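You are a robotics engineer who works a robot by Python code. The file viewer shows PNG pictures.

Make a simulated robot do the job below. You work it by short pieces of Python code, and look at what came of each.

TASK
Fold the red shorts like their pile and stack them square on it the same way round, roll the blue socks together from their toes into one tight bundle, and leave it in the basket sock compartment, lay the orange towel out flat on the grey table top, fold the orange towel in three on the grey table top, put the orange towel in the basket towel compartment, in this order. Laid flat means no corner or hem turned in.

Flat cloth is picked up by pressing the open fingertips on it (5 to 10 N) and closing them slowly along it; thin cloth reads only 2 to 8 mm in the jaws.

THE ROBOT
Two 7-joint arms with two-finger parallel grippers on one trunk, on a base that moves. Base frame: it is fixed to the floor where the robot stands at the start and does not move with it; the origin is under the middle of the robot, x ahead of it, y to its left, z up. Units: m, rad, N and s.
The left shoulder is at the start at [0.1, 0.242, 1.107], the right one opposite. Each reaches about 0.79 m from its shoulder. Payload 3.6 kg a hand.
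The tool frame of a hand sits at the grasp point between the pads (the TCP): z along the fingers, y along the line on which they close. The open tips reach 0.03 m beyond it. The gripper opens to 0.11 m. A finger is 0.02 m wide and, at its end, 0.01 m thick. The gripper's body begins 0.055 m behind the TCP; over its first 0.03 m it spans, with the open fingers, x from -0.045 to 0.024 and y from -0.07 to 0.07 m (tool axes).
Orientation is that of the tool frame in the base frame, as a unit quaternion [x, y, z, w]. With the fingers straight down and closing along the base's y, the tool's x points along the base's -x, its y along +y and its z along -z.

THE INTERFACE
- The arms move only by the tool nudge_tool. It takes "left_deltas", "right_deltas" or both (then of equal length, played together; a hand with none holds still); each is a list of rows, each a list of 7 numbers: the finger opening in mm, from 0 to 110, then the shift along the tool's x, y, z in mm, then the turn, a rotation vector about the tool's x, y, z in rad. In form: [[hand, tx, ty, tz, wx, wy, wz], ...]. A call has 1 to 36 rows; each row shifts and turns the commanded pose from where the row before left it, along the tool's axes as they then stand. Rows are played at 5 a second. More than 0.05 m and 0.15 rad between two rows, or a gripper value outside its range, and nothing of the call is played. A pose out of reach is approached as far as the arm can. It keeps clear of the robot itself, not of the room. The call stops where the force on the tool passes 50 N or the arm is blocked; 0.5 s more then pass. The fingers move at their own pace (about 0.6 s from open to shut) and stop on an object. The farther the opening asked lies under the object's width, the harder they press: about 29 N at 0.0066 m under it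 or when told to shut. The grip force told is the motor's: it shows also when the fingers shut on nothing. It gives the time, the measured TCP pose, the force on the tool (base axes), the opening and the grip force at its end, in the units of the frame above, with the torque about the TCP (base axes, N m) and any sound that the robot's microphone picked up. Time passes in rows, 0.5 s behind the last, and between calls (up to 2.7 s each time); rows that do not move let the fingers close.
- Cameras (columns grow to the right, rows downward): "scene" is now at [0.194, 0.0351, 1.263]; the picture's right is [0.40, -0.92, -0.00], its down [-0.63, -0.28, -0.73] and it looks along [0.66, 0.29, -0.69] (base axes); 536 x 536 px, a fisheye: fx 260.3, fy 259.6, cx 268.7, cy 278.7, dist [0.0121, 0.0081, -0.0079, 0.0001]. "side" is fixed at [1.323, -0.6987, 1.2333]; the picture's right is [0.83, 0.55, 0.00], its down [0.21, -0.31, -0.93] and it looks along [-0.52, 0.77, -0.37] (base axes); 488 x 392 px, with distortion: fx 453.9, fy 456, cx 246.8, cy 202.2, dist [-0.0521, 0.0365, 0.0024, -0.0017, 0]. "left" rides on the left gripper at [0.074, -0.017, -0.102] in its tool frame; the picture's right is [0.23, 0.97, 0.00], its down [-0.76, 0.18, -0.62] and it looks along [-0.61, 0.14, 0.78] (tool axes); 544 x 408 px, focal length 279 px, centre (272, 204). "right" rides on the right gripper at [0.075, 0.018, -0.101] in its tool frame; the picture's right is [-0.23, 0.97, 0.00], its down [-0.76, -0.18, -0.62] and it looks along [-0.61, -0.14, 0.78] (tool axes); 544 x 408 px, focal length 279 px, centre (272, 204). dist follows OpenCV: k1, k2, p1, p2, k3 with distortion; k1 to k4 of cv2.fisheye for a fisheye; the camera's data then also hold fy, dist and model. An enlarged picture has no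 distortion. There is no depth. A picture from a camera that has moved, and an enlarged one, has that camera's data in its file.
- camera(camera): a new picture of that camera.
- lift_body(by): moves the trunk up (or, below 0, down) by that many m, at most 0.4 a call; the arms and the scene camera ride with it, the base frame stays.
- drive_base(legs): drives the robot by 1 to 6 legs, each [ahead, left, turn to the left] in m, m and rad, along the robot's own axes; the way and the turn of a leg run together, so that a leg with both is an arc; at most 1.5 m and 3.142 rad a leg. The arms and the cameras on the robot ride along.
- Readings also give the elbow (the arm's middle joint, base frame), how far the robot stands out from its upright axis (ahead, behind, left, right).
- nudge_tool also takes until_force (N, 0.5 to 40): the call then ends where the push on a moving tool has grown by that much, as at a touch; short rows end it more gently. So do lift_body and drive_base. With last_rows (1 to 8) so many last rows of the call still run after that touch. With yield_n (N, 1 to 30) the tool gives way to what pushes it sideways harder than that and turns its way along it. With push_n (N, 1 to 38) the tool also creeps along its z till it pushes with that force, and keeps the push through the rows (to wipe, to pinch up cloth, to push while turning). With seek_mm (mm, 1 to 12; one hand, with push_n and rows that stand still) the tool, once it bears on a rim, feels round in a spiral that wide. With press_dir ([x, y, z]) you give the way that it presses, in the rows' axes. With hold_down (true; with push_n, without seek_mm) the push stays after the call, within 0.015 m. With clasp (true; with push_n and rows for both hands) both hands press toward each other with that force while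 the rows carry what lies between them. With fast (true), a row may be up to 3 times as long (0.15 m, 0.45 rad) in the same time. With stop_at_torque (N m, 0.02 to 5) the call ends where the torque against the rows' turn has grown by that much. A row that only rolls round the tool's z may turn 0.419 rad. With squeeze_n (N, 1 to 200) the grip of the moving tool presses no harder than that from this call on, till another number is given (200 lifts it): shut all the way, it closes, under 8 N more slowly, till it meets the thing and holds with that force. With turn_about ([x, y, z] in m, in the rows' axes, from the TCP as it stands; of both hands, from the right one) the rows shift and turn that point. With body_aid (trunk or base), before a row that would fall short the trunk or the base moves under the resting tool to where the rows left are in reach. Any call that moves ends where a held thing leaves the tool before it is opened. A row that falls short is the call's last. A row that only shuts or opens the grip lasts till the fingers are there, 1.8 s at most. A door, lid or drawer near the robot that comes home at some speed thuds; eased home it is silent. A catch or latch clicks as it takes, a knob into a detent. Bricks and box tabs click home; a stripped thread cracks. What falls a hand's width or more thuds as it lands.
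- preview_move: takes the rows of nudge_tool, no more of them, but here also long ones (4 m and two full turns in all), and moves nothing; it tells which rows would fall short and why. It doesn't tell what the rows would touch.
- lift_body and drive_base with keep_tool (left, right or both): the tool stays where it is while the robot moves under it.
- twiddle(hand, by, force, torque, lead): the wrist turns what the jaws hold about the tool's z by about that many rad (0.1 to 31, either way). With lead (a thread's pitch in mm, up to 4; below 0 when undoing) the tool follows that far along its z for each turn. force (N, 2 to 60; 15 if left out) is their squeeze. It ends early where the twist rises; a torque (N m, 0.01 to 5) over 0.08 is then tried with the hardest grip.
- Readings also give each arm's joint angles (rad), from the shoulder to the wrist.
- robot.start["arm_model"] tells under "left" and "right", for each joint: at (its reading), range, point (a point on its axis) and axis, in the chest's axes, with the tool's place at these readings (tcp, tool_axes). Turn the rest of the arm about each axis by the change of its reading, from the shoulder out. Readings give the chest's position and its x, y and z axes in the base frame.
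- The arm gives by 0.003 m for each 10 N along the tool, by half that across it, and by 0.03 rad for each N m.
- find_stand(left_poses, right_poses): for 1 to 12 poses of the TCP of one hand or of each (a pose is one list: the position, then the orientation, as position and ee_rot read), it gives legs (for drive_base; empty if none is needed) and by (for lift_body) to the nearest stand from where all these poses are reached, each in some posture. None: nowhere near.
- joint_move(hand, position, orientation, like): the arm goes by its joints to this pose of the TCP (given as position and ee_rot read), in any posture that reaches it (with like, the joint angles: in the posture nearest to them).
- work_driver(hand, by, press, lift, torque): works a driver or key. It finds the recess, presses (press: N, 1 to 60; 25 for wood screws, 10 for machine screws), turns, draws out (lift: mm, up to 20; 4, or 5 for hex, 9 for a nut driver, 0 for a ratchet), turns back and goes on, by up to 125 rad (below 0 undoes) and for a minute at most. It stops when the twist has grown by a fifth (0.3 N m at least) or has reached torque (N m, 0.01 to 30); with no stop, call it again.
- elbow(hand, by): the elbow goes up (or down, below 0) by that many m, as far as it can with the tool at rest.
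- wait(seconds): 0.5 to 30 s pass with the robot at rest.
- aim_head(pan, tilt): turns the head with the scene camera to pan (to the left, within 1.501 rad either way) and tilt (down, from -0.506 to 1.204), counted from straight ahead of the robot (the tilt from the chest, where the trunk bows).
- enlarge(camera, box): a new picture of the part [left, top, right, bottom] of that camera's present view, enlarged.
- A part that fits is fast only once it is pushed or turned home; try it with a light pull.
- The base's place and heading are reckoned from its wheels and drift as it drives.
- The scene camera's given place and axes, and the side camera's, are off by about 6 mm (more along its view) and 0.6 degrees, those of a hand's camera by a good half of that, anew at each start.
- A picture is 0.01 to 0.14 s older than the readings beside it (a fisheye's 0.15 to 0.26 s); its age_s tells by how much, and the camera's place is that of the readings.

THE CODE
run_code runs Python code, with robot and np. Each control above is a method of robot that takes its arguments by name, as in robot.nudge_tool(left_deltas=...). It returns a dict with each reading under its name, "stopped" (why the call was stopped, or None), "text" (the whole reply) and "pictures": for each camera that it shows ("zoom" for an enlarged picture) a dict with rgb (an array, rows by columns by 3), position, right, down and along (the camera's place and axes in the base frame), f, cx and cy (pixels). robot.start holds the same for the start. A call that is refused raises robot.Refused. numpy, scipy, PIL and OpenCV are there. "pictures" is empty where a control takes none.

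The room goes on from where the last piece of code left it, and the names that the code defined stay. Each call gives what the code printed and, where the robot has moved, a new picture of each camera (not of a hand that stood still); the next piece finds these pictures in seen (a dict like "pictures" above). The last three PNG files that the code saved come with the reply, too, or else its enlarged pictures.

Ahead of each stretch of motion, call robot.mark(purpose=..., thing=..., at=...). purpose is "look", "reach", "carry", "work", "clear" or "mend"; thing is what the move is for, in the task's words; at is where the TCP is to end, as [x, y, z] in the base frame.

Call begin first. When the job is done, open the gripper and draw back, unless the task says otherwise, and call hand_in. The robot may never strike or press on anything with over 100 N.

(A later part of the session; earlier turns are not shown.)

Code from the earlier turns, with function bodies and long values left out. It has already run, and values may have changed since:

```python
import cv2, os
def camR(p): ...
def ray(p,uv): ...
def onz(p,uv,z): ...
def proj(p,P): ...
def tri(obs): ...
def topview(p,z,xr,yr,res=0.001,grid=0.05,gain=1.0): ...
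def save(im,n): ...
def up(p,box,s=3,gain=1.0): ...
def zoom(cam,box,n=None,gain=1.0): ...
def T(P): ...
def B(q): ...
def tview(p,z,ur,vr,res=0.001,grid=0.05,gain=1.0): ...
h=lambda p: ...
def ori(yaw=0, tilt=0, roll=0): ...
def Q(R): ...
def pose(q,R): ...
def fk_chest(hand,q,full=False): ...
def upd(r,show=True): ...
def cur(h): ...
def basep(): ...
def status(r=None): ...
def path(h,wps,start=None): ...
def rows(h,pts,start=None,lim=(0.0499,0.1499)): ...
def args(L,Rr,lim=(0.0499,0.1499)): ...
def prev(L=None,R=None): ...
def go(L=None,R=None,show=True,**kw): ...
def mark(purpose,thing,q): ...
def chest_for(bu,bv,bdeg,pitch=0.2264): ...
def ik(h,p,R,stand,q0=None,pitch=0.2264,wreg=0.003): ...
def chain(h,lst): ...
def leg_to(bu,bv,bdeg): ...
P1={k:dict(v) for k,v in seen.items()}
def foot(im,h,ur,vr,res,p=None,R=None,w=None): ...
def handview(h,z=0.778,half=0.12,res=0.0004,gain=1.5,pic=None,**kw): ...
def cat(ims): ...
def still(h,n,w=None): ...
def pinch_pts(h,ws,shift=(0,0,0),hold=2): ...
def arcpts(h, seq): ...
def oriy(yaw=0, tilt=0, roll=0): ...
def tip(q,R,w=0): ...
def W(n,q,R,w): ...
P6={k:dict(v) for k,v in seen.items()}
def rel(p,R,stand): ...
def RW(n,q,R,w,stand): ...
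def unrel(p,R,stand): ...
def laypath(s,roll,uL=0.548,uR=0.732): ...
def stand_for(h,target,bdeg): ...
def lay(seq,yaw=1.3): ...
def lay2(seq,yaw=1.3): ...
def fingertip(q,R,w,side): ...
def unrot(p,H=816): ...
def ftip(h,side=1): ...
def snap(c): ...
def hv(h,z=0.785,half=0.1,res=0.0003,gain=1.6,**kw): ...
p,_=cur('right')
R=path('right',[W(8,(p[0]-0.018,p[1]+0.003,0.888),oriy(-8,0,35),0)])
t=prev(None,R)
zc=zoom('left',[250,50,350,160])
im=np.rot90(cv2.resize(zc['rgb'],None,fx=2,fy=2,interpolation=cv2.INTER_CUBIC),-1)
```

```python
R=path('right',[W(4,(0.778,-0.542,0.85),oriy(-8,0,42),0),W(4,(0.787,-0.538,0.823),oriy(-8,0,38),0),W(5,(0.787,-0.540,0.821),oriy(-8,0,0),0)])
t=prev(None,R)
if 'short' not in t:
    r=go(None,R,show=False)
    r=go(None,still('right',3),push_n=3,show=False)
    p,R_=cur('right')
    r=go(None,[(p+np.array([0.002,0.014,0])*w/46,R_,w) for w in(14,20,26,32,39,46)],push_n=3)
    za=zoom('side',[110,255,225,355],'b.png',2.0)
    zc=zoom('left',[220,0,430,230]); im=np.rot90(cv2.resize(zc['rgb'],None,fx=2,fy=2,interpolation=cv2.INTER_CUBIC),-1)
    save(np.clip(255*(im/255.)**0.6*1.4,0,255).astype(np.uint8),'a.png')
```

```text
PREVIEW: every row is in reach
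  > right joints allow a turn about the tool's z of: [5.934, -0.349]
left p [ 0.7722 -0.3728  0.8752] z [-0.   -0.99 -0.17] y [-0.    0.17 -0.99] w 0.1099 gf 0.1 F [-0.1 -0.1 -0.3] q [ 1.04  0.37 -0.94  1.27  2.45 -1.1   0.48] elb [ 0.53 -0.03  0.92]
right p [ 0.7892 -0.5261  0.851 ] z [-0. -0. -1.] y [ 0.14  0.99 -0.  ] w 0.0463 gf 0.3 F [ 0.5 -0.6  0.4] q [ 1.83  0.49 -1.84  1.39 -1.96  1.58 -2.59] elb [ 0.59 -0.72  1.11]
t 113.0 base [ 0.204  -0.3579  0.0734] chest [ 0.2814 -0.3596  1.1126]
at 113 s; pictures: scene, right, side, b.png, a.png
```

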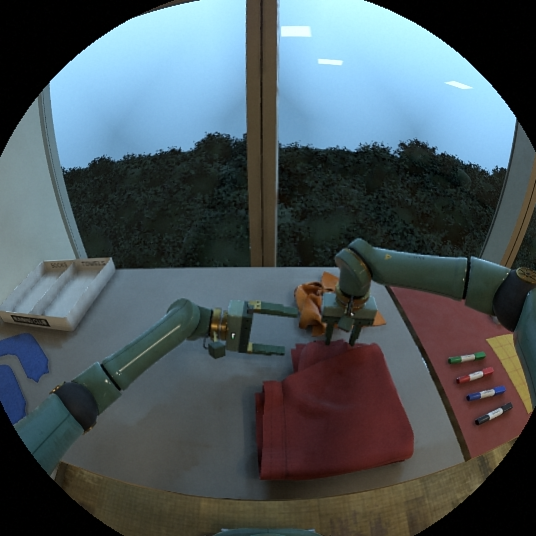

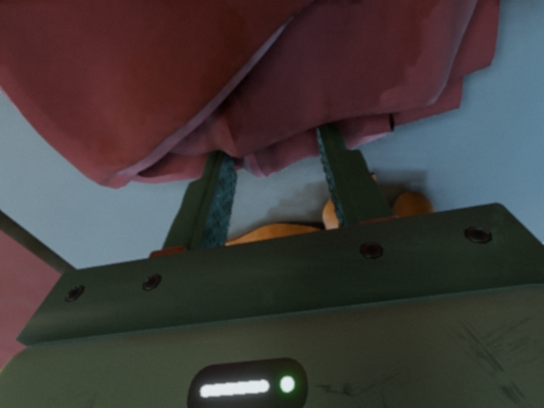

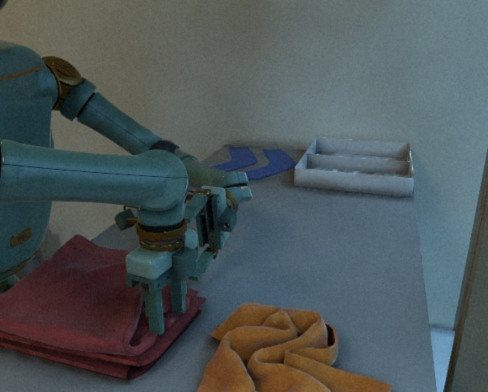

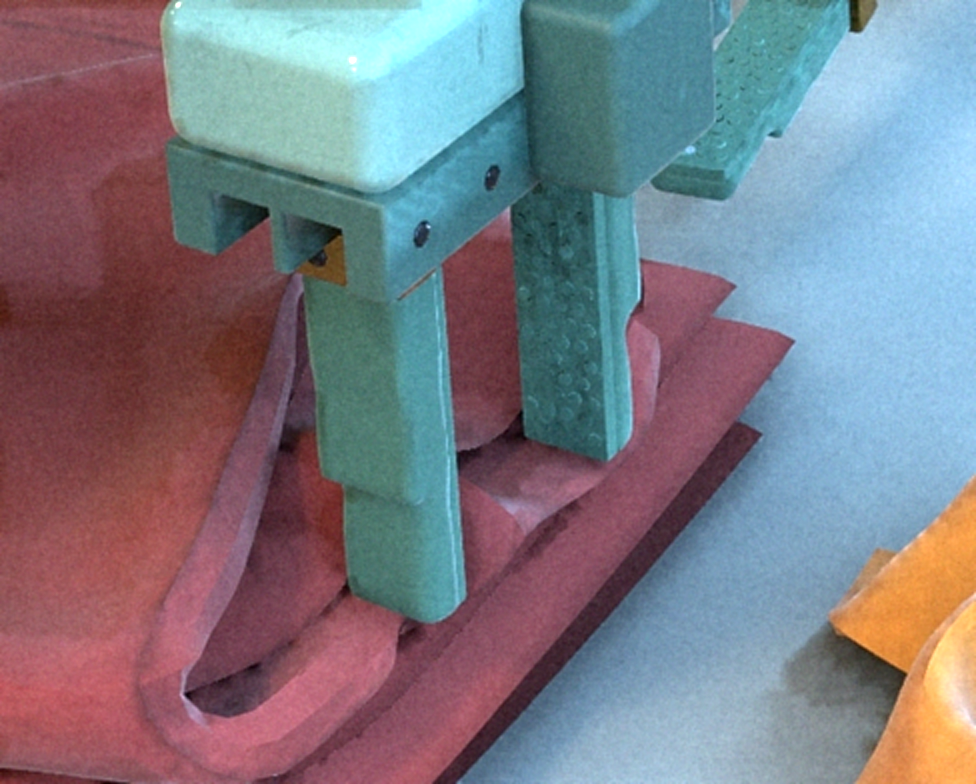

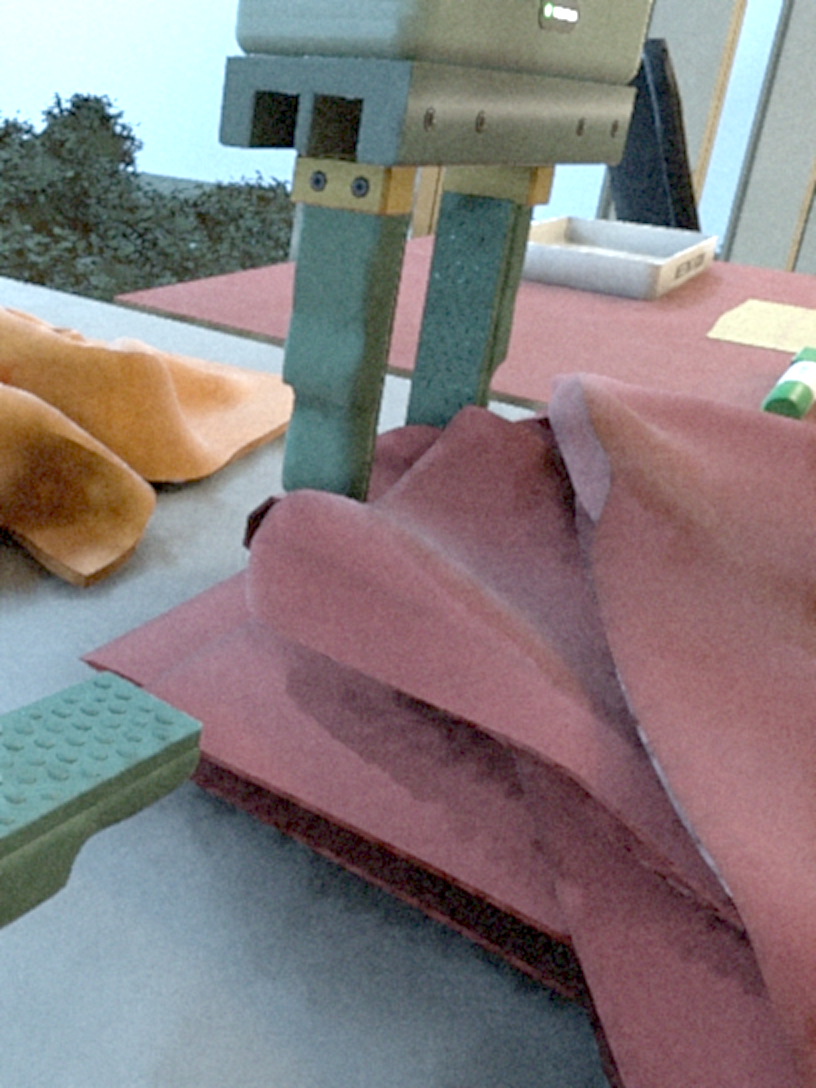

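```python
R=path('right',[W(3,(0.792,-0.526,0.855),oriy(-8,0,0),46),W(3,(0.79,-0.515,0.875),oriy(-8,0,12),46)])
r=go(None,R)
za=zoom('side',[120,255,220,345],'b.png',2.0)
zc=zoom('left',[240,0,400,190]); im=np.rot90(cv2.resize(zc['rgb'],None,fx=2,fy=2,interpolation=cv2.INTER_CUBIC),-1)
save(np.clip(255*(im/255.)**0.6*1.4,0,255).astype(np.uint8),'a.png')
save(cat([hv('right',0.82,half=0.12,res=0.0003,gain=2.0)]),'c.png')
```

```text
> right joints allow a turn about the tool's z of: [6.109, -0.349]
left p [ 0.7722 -0.3728  0.8752] z [-0.   -0.99 -0.17] y [-0.    0.17 -0.99] w 0.1099 gf 0.0 F [ 0.  -0.2  0. ] q [ 1.04  0.37 -0.94  1.27  2.45 -1.1   0.48] elb [ 0.53 -0.03  0.92]
right p [ 0.7884 -0.5214  0.9113] z [ 0.04  0.2  -0.98] y [0.13 0.97 0.21] w 0.0463 gf 0.1 F [ 0.4  0.1 -0.1] q [ 1.87  0.62 -1.71  1.48 -1.84  1.54 -2.62] elb [ 0.57 -0.76  1.12]
t 114.5 base [ 0.204  -0.3579  0.0734] chest [ 0.2813 -0.3597  1.1126]
at 115 s; pictures: scene, right, side, b.png, a.png, c.png
```

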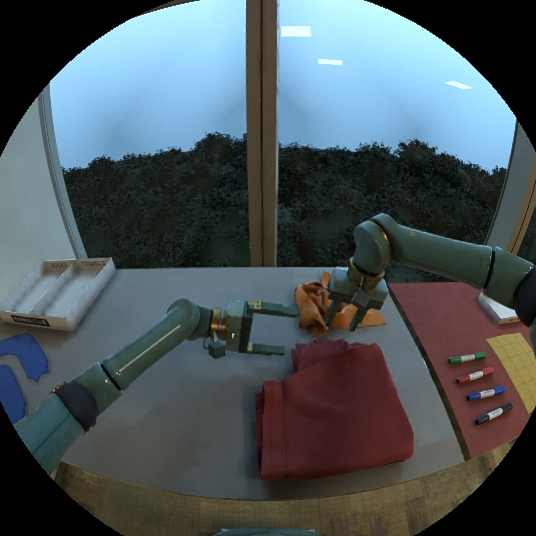

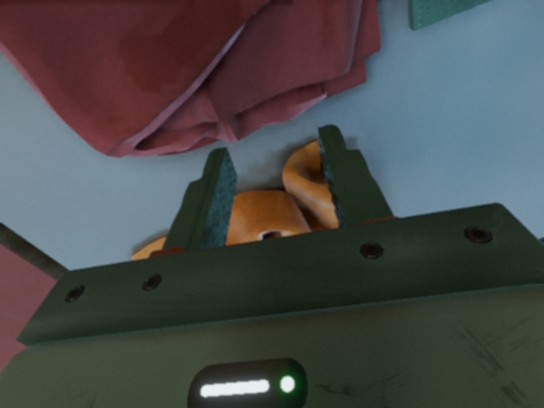

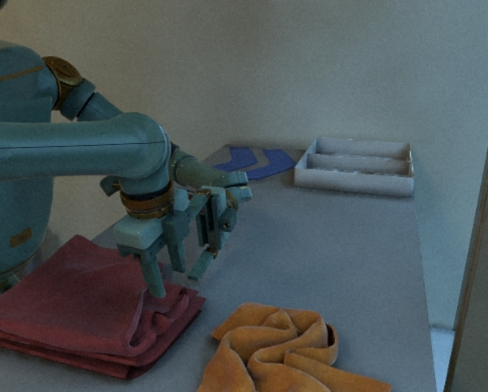

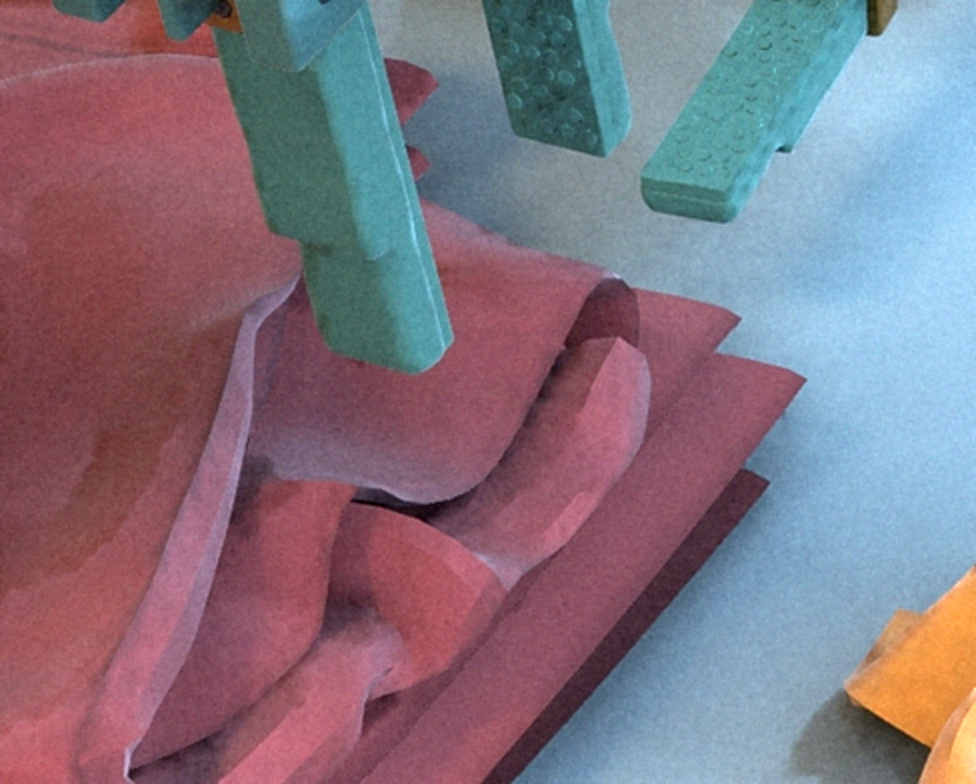

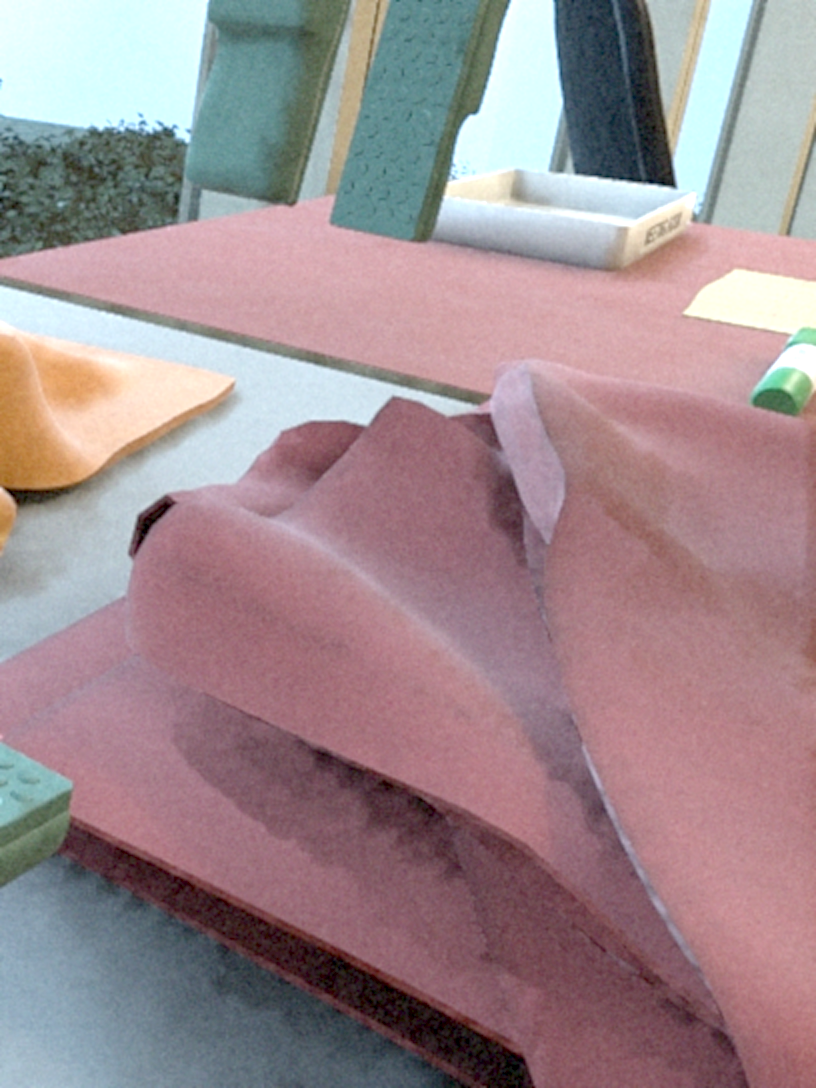

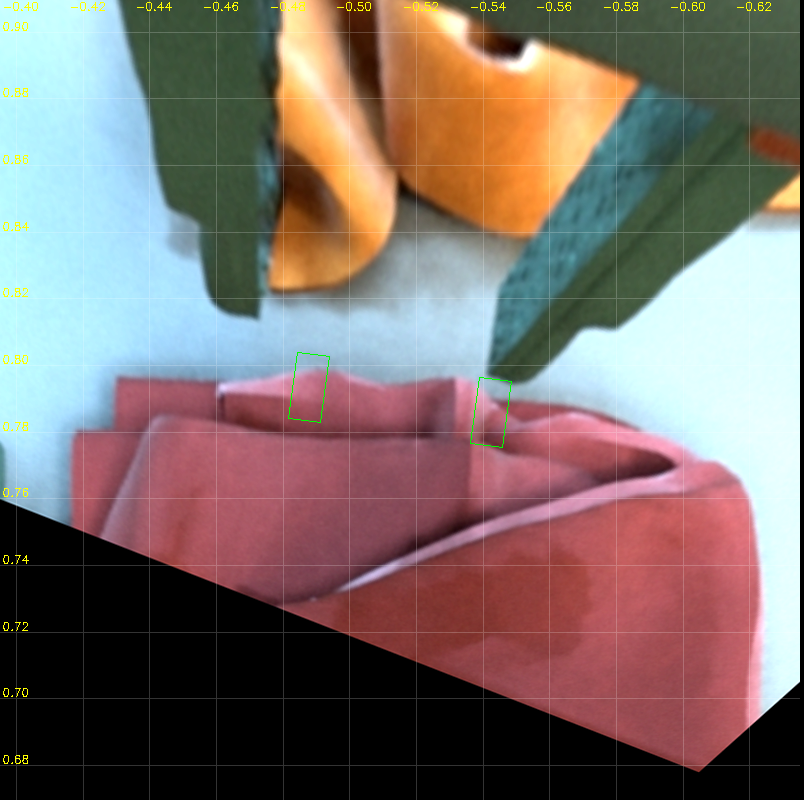

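```python
R=path('right',[W(3,(0.773,-0.536,0.85),oriy(-5,0,0),32),W(3,(0.772,-0.536,0.824),oriy(-5,0,0),32),W(3,None or (0.772,-0.536,0.824),oriy(-5,0,0),0),W(1,(0.772,-0.536,0.824),oriy(-5,0,0),0)])
r=go(None,R)
R=path('right',[W(5,(0.772,-0.546,0.848),oriy(-5,0,28),0)])
r=go(None,R)
za=zoom('side',[120,255,220,345],'b.png',2.0)
zc=zoom('left',[240,0,400,190]); im=np.rot90(cv2.resize(zc['rgb'],None,fx=2,fy=2,interpolation=cv2.INTER_CUBIC),-1)
save(np.clip(255*(im/255.)**0.6*1.4,0,255).astype(np.uint8),'a.png')
```

```text
> right joints allow a turn about the tool's z of: [5.934, -0.349]
left p [ 0.7721 -0.3726  0.8752] z [-0.   -0.99 -0.17] y [-0.    0.17 -0.99] w 0.1099 gf 0.1 F [ 0.1 -0.3 -0.4] q [ 1.04  0.37 -0.94  1.27  2.45 -1.1   0.48] elb [ 0.53 -0.03  0.92]
right p [ 0.7724 -0.5353  0.8553] z [-0.01  0.   -1.  ] y [0.09 1.   0.  ] w 0.0048 gf 29.0 F [-0.3  1.1  2.5] q [ 1.85  0.55 -1.85  1.49 -1.96  1.58 -2.6 ] elb [ 0.58 -0.74  1.11]
t 117.8 base [ 0.204  -0.3579  0.0734] chest [ 0.2811 -0.3593  1.1126]
  > right joints allow a turn about the tool's z of: [5.76, -0.175]
left p [ 0.7722 -0.3727  0.8752] z [-0.   -0.98 -0.17] y [-0.    0.17 -0.98] w 0.1099 gf 0.0 F [-0.1 -0.1 -0.1] q [ 1.04  0.37 -0.94  1.27  2.45 -1.1   0.48] elb [ 0.53 -0.03  0.92]
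right p [ 0.7707 -0.5606  0.8781] z [ 0.04  0.47 -0.88] y [0.07 0.88 0.47] w 0.0043 gf 28.8 F [-0.3  0.8 -0.6] q [ 1.68  0.85 -1.59  1.56 -1.65  1.32 -2.82] elb [ 0.53 -0.82  1.08]
t 119.3 base [ 0.204  -0.3579  0.0734] chest [ 0.2813 -0.3595  1.1126]
at 119 s; pictures: scene, right, side, b.png, a.png
```

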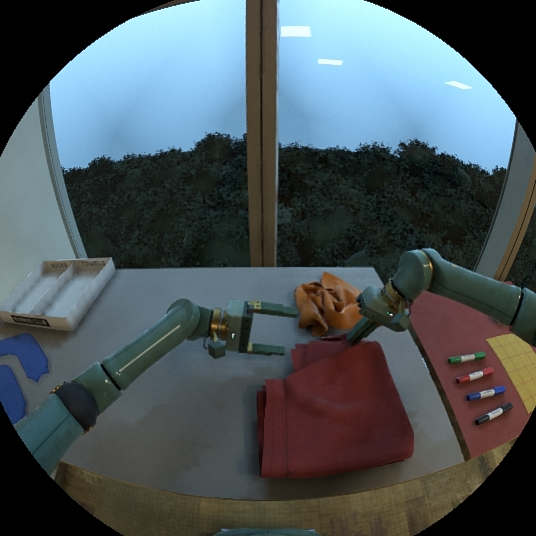

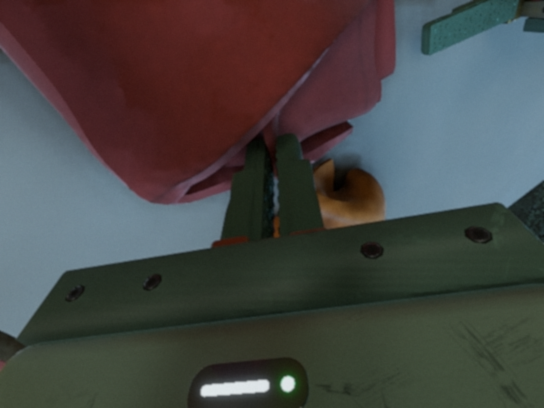

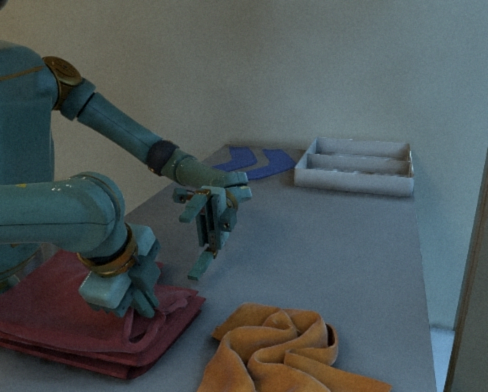

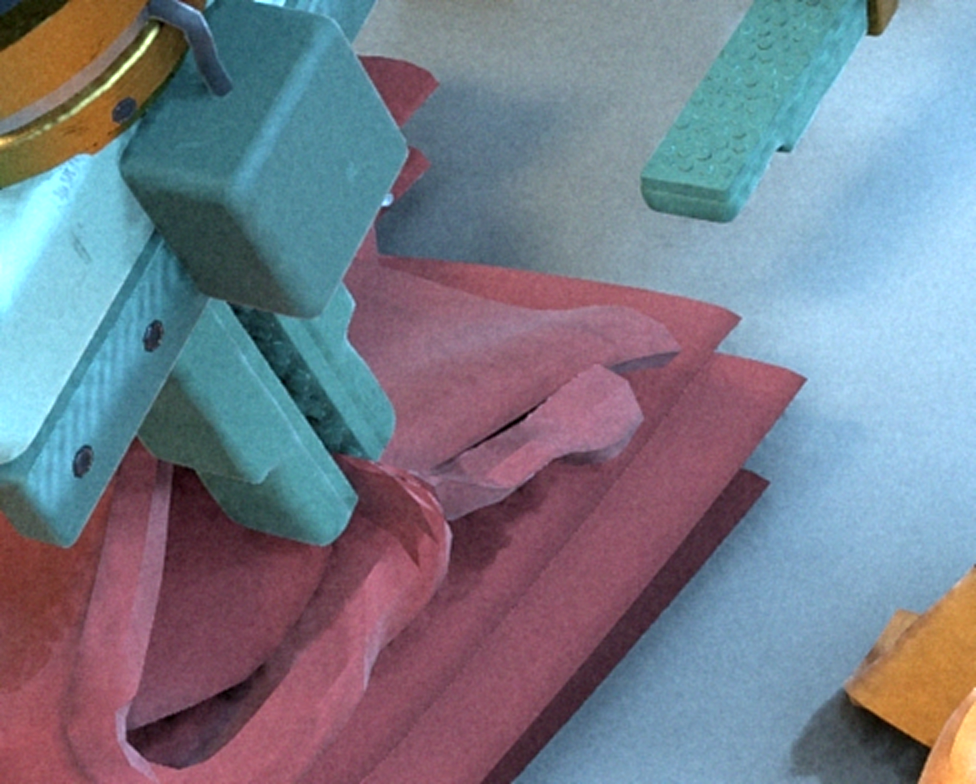

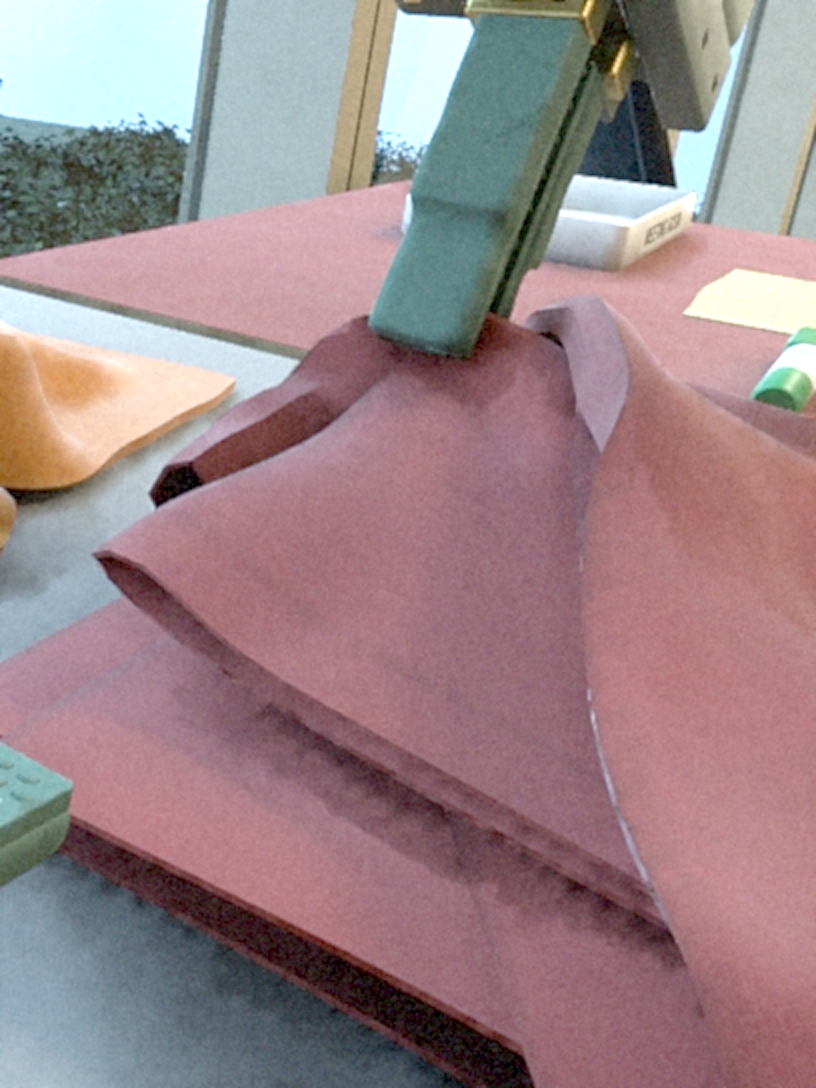

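```python
R=path('right',[(2,tip((0.776,-0.541,0.840),oriy(-5,0,25)),oriy(-5,0,25),0),(3,tip((0.777,-0.538,0.842),oriy(-5,0,12)),oriy(-5,0,12),36),W(4,(0.775,-0.55,0.90),oriy(-3,0,5),45),W(5,(0.66,-0.60,0.96),oriy(0,0,0),55)])
L=path('left',[(5,None,None,110),(4,(0.76,-0.30,0.92),ori(0,0,-62),100),(5,(0.68,-0.16,0.99),ori(0,0,-28),80)])
t=prev(L,R)
if 'short' not in t:
    mark('clear','red shorts',R[-1][0]); r=go(L,R)
    za=zoom('side',[0,215,240,392],'b.png',1.8)
    zb=zoom('scene',[245,325,425,490],'a.png',1.6)
    save(tview(zb,0.82,(0.42,0.9),(-0.7,-0.25),res=0.0006,gain=1.6),'c.png')
```

```text
PREVIEW: every row is in reach
  > left joints allow a turn about the tool's z of: [5.236, -1.745]
  > right joints allow a turn about the tool's z of: [6.283, -0.349]
left p [ 0.6781 -0.1619  0.9888] z [ 0.01 -0.47 -0.88] y [-0.01  0.88 -0.47] w 0.0799 gf 0.0 F [-0.2 -0.2 -0.5] q [ 1.67  1.03 -1.25  1.96  2.38 -1.66  1.45] elb [0.48 0.13 1.09]
right p [ 0.6599 -0.5996  0.9905] z [ 0.  0. -1.] y [0. 1. 0.] w 0.0545 gf 0.1 F [0.3 0.1 0.1] q [ 2.2   0.94 -1.82  2.03 -1.92  1.86 -2.68] elb [ 0.49 -0.84  1.18]
t 123.2 base [ 0.204  -0.3579  0.0734] chest [ 0.2813 -0.3596  1.1126]
at 123 s; pictures: scene, right, left, side, b.png, a.png, c.png
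```

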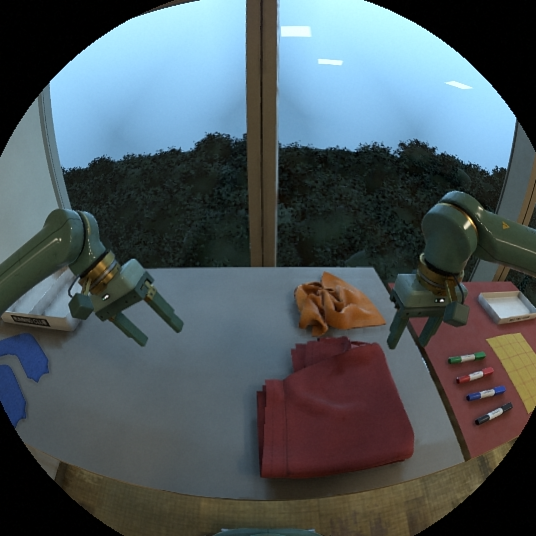

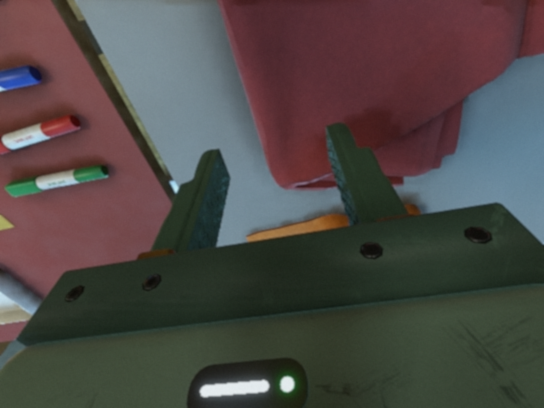

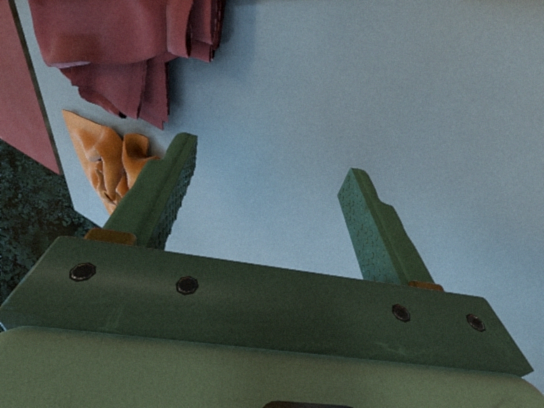

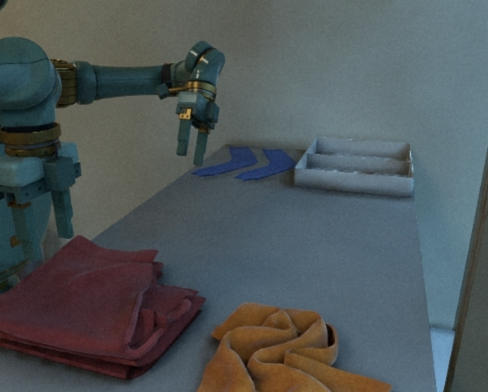

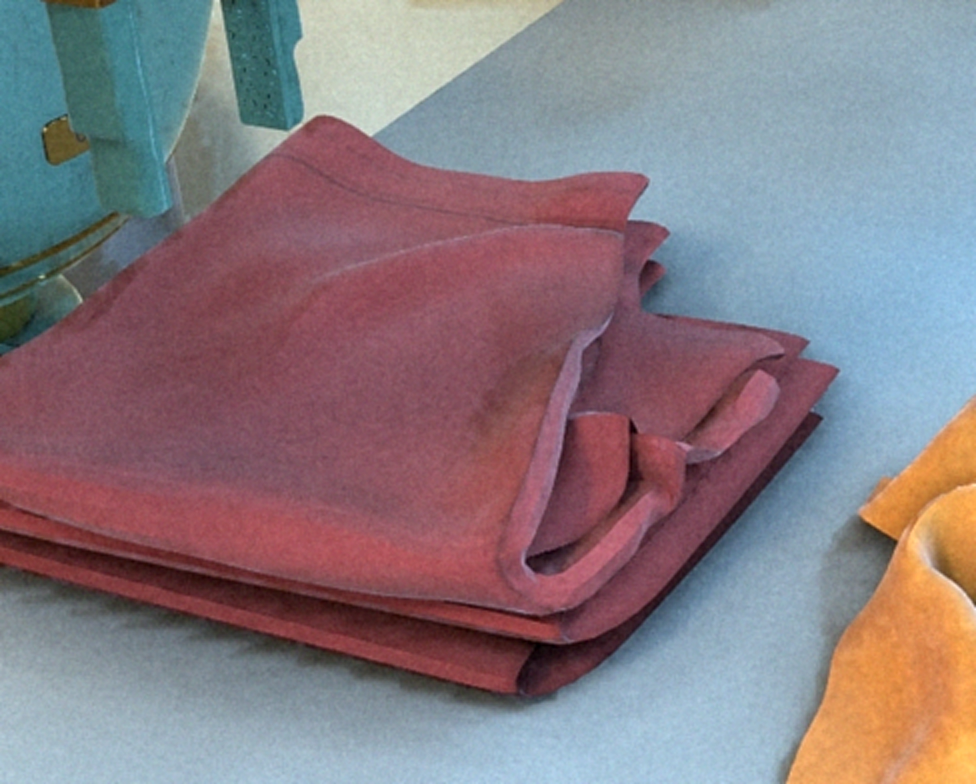

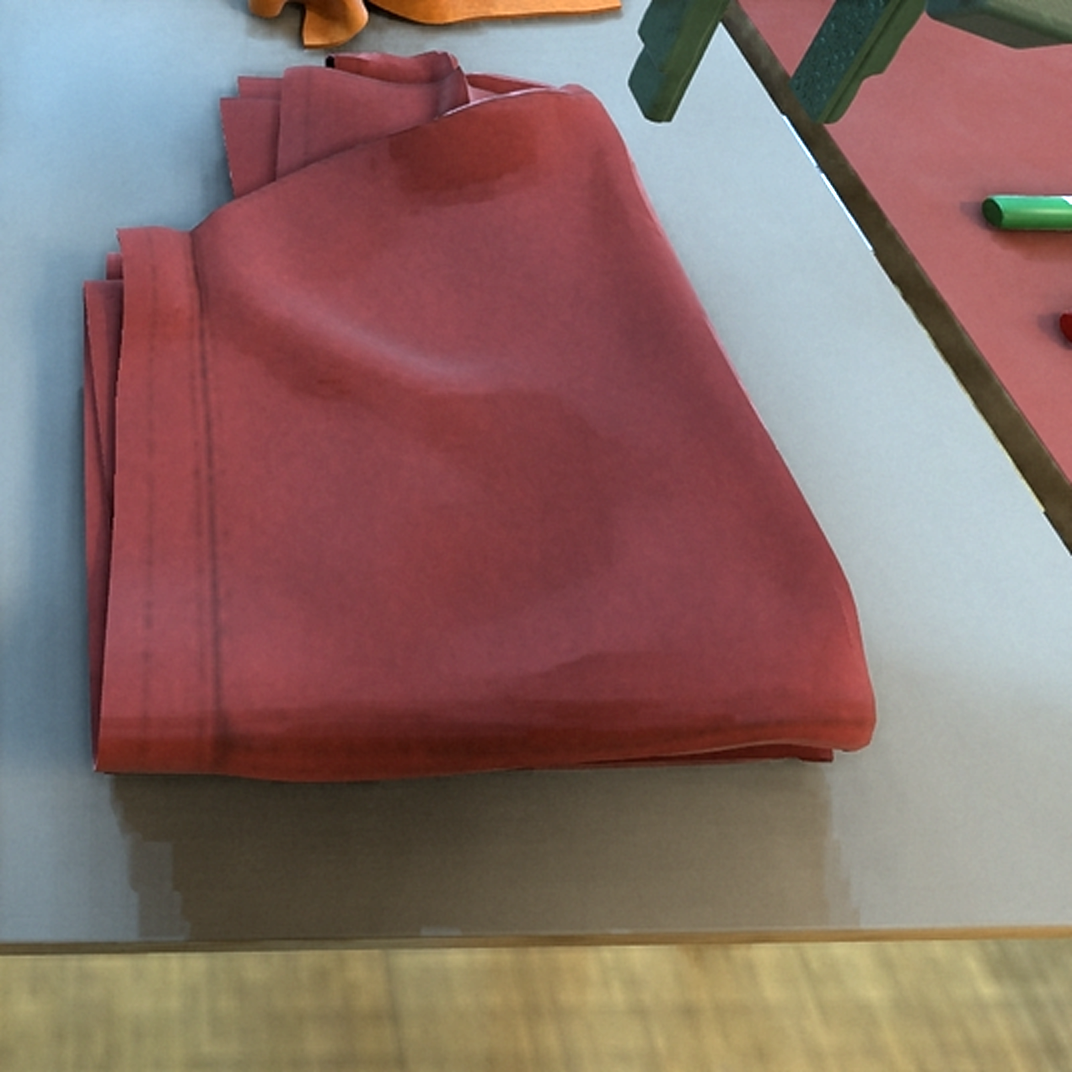

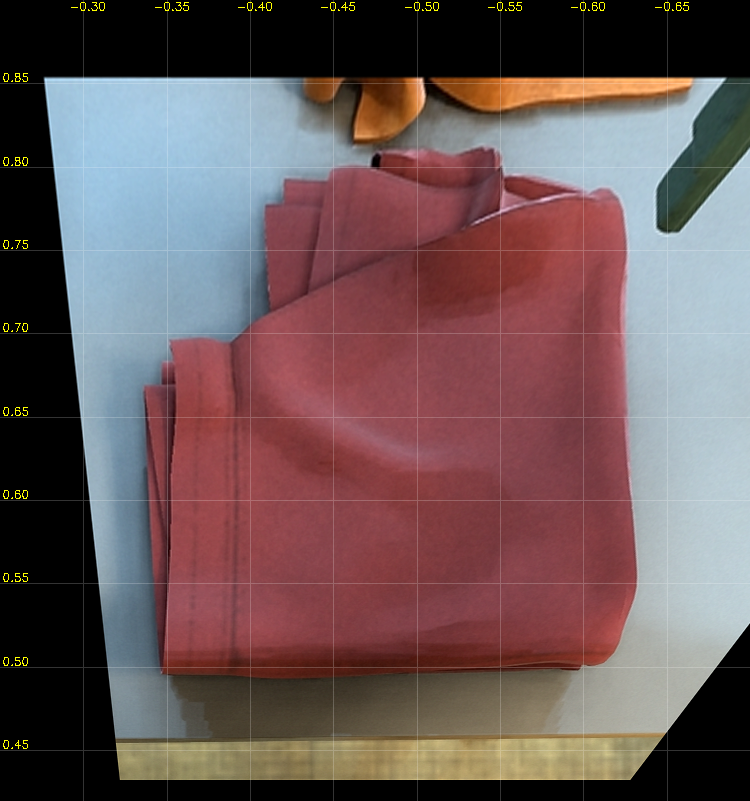

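```python
R=path('right',[W(5,(0.775,-0.545,0.885),oriy(-5,0,0),30),W(3,(0.783,-0.539,0.855),oriy(-5,0,0),26)])
mark('mend','red shorts',(0.783,-0.539,0.85)); r=go(None,R,show=False)
save(cat([hv('right',0.825,half=0.09,res=0.0003,gain=2.0)]),'c.png')
za=zoom('side',[120,255,220,345],'b.png',2.0)
```

```text
at 125 s; pictures: scene, right, side, c.png, b.png
```

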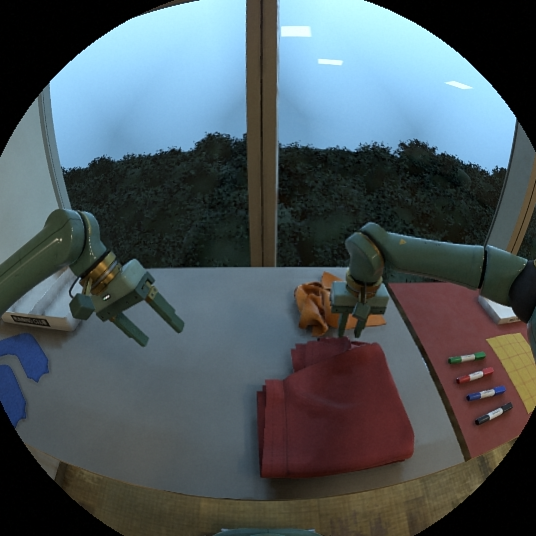

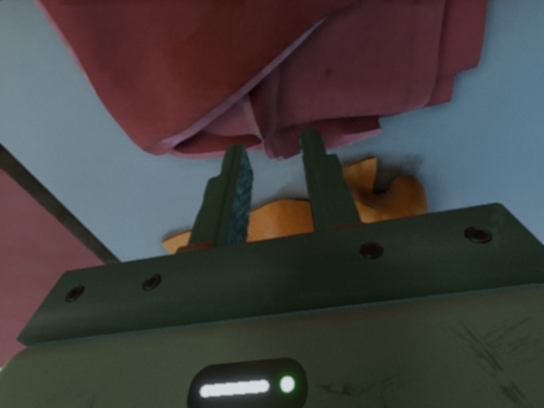

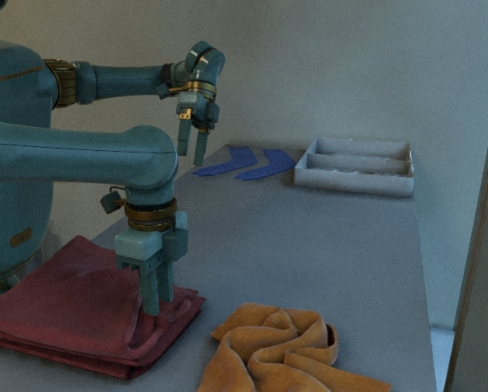

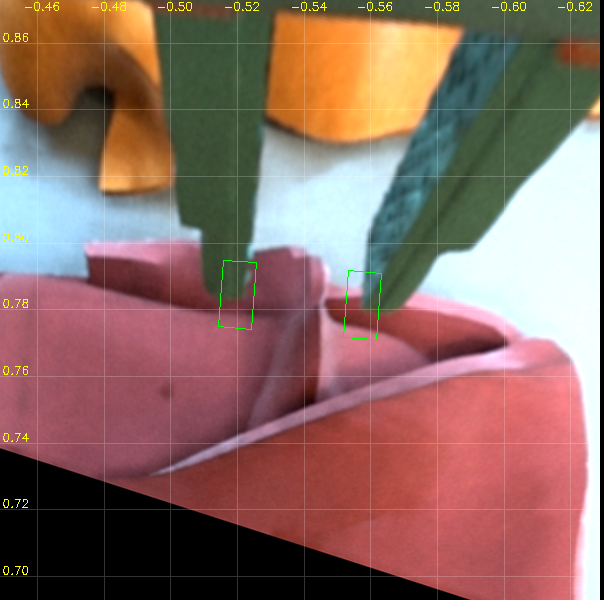

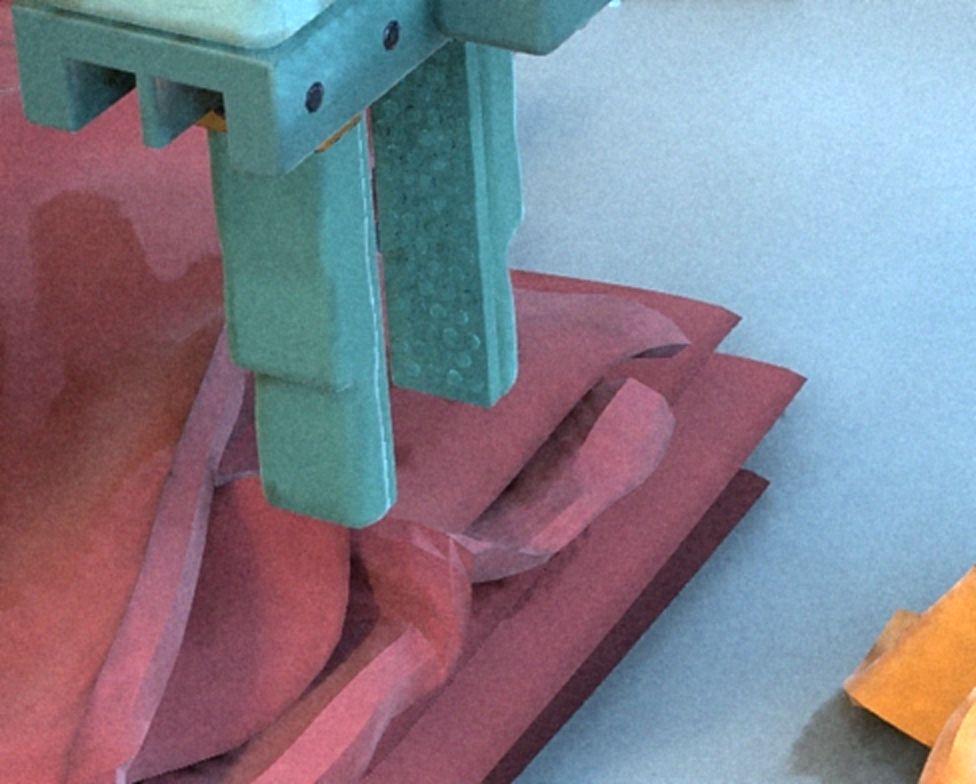

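```python
R=path('right',[W(4,(0.781,-0.538,0.819),oriy(-5,0,0),26)])
r=go(None,R,show=False)
r=go(None,still('right',3),push_n=5,show=False)
p,R_=cur('right')
r=go(None,[(p+np.array([0.0015,0.016,0])*(w-26)/32,R_,w) for w in(31,36,41,46,52,58)]+[(p+np.array([0.0015,0.016,0]),R_,58)],push_n=5)
p,R_=cur('right')
mark('clear','red shorts',(0.66,-0.58,0.99))
R=path('right',[(3,p+[0,0,0.05],R_,58),W(5,(0.66,-0.58,0.96),oriy(0,0,0),58)])
r=go(None,R,show=False)
za=zoom('side',[0,215,240,392],'b.png',1.8)
zb=zoom('scene',[245,325,425,490])
save(tview(zb,0.82,(0.42,0.9),(-0.7,-0.25),res=0.0006,gain=1.6),'c.png')
```

```text
> right joints allow a turn about the tool's z of: [5.934, -0.349]
left p [ 0.678  -0.1619  0.9889] z [ 0.01 -0.47 -0.88] y [-0.01  0.88 -0.47] w 0.0799 gf 0.0 F [ 0.  -0.3 -0.2] q [ 1.67  1.03 -1.25  1.96  2.38 -1.66  1.44] elb [0.48 0.13 1.09]
right p [ 0.7825 -0.5233  0.8493] z [-0. -0. -1.] y [ 0.09  1.   -0.  ] w 0.0574 gf 0.1 F [-0.3 -3.5  5.6] q [ 1.83  0.5  -1.84  1.42 -1.97  1.58 -2.61] elb [ 0.59 -0.73  1.11]
t 129.0 base [ 0.204  -0.3579  0.0734] chest [ 0.281  -0.3596  1.1126]
at 131 s; pictures: scene, right, side, b.png, c.png
```

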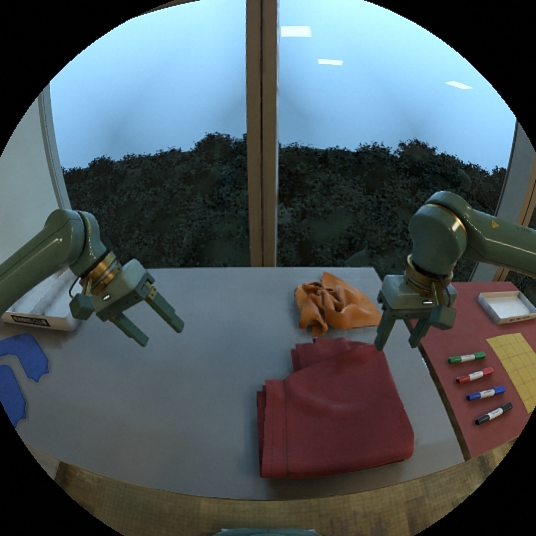

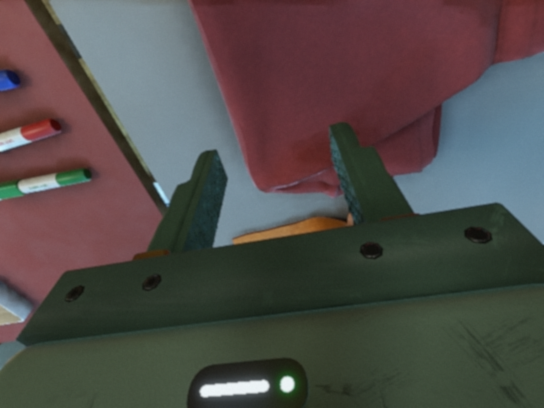

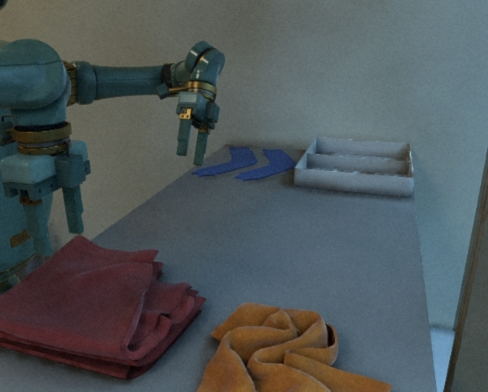

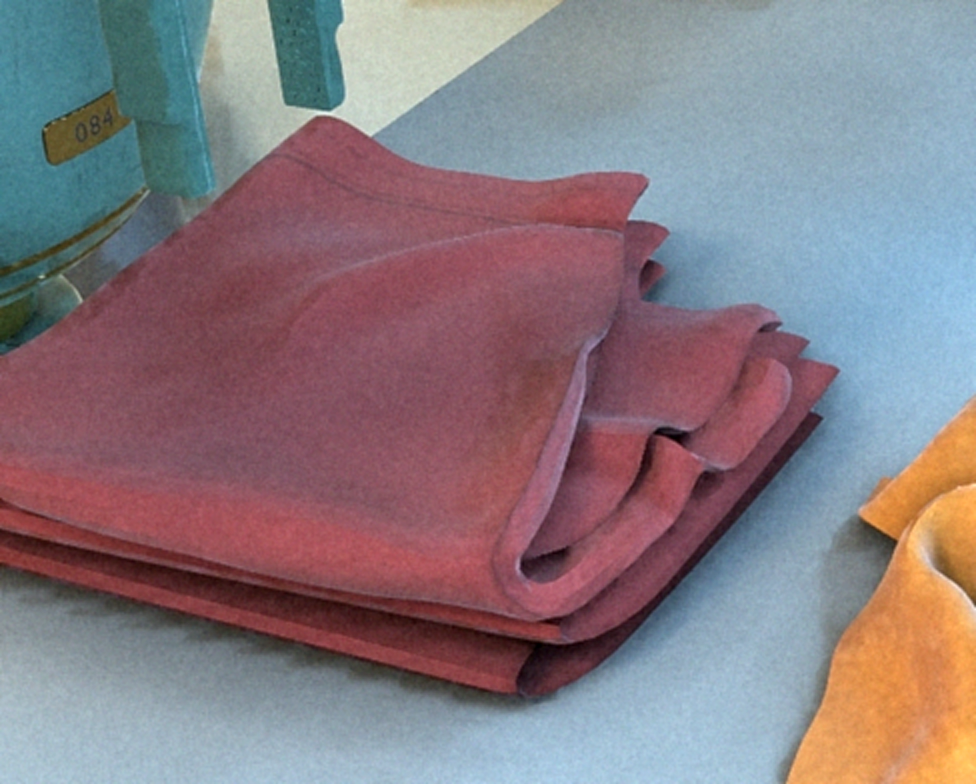

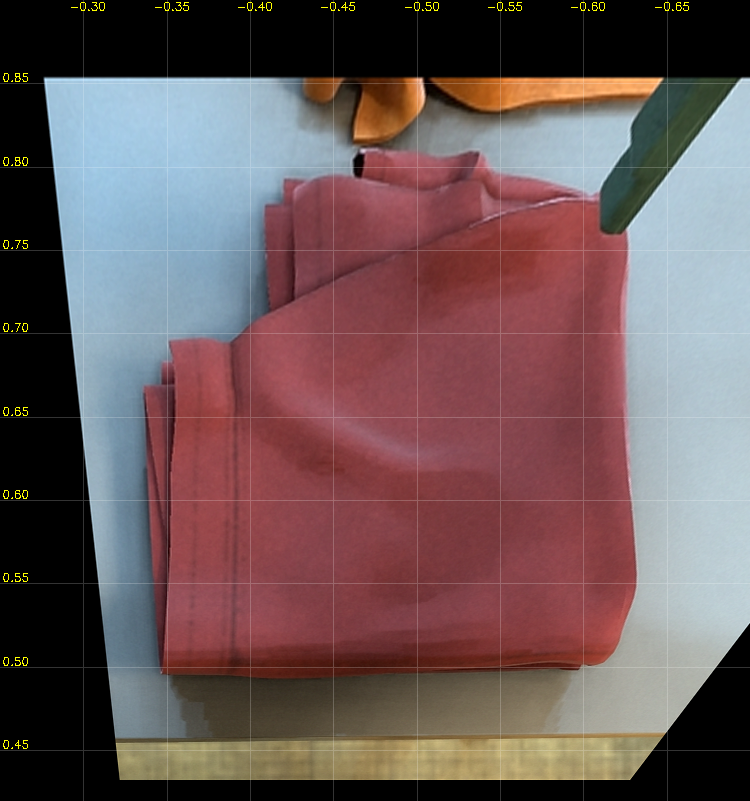

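```python
print('wall base',T(onz(P1['left'],[(406,5),(385,65),(363,130)],0.0)))
print('wall base scene',T(onz(P1['scene'],[(117,441),(106,480),(100,505)],0.0)))
save(np.vstack([cat([tview(P6['scene'],0.783,(0.44,0.86),(0.18,0.72),res=0.0008,gain=1.7),tview(P1['left'],0.783,(0.44,0.86),(0.18,0.72),res=0.0008,gain=1.5)])]),'a.png')
save(up(P1['left'],[300,0,544,260],4,1.5),'b.png')
zs=zoom('side',[185,135,305,195],'c.png',2.0)
```

```text
wall base [[0.2375 0.7068 0.    ]
 [0.4186 0.7276 0.    ]
 [0.6717 0.76   0.    ]]
wall base scene [[0.5762 0.7269 0.    ]
 [0.3478 0.7264 0.    ]
 [0.2058 0.726  0.    ]]
at 131 s; pictures: a.png, b.png, c.png
```

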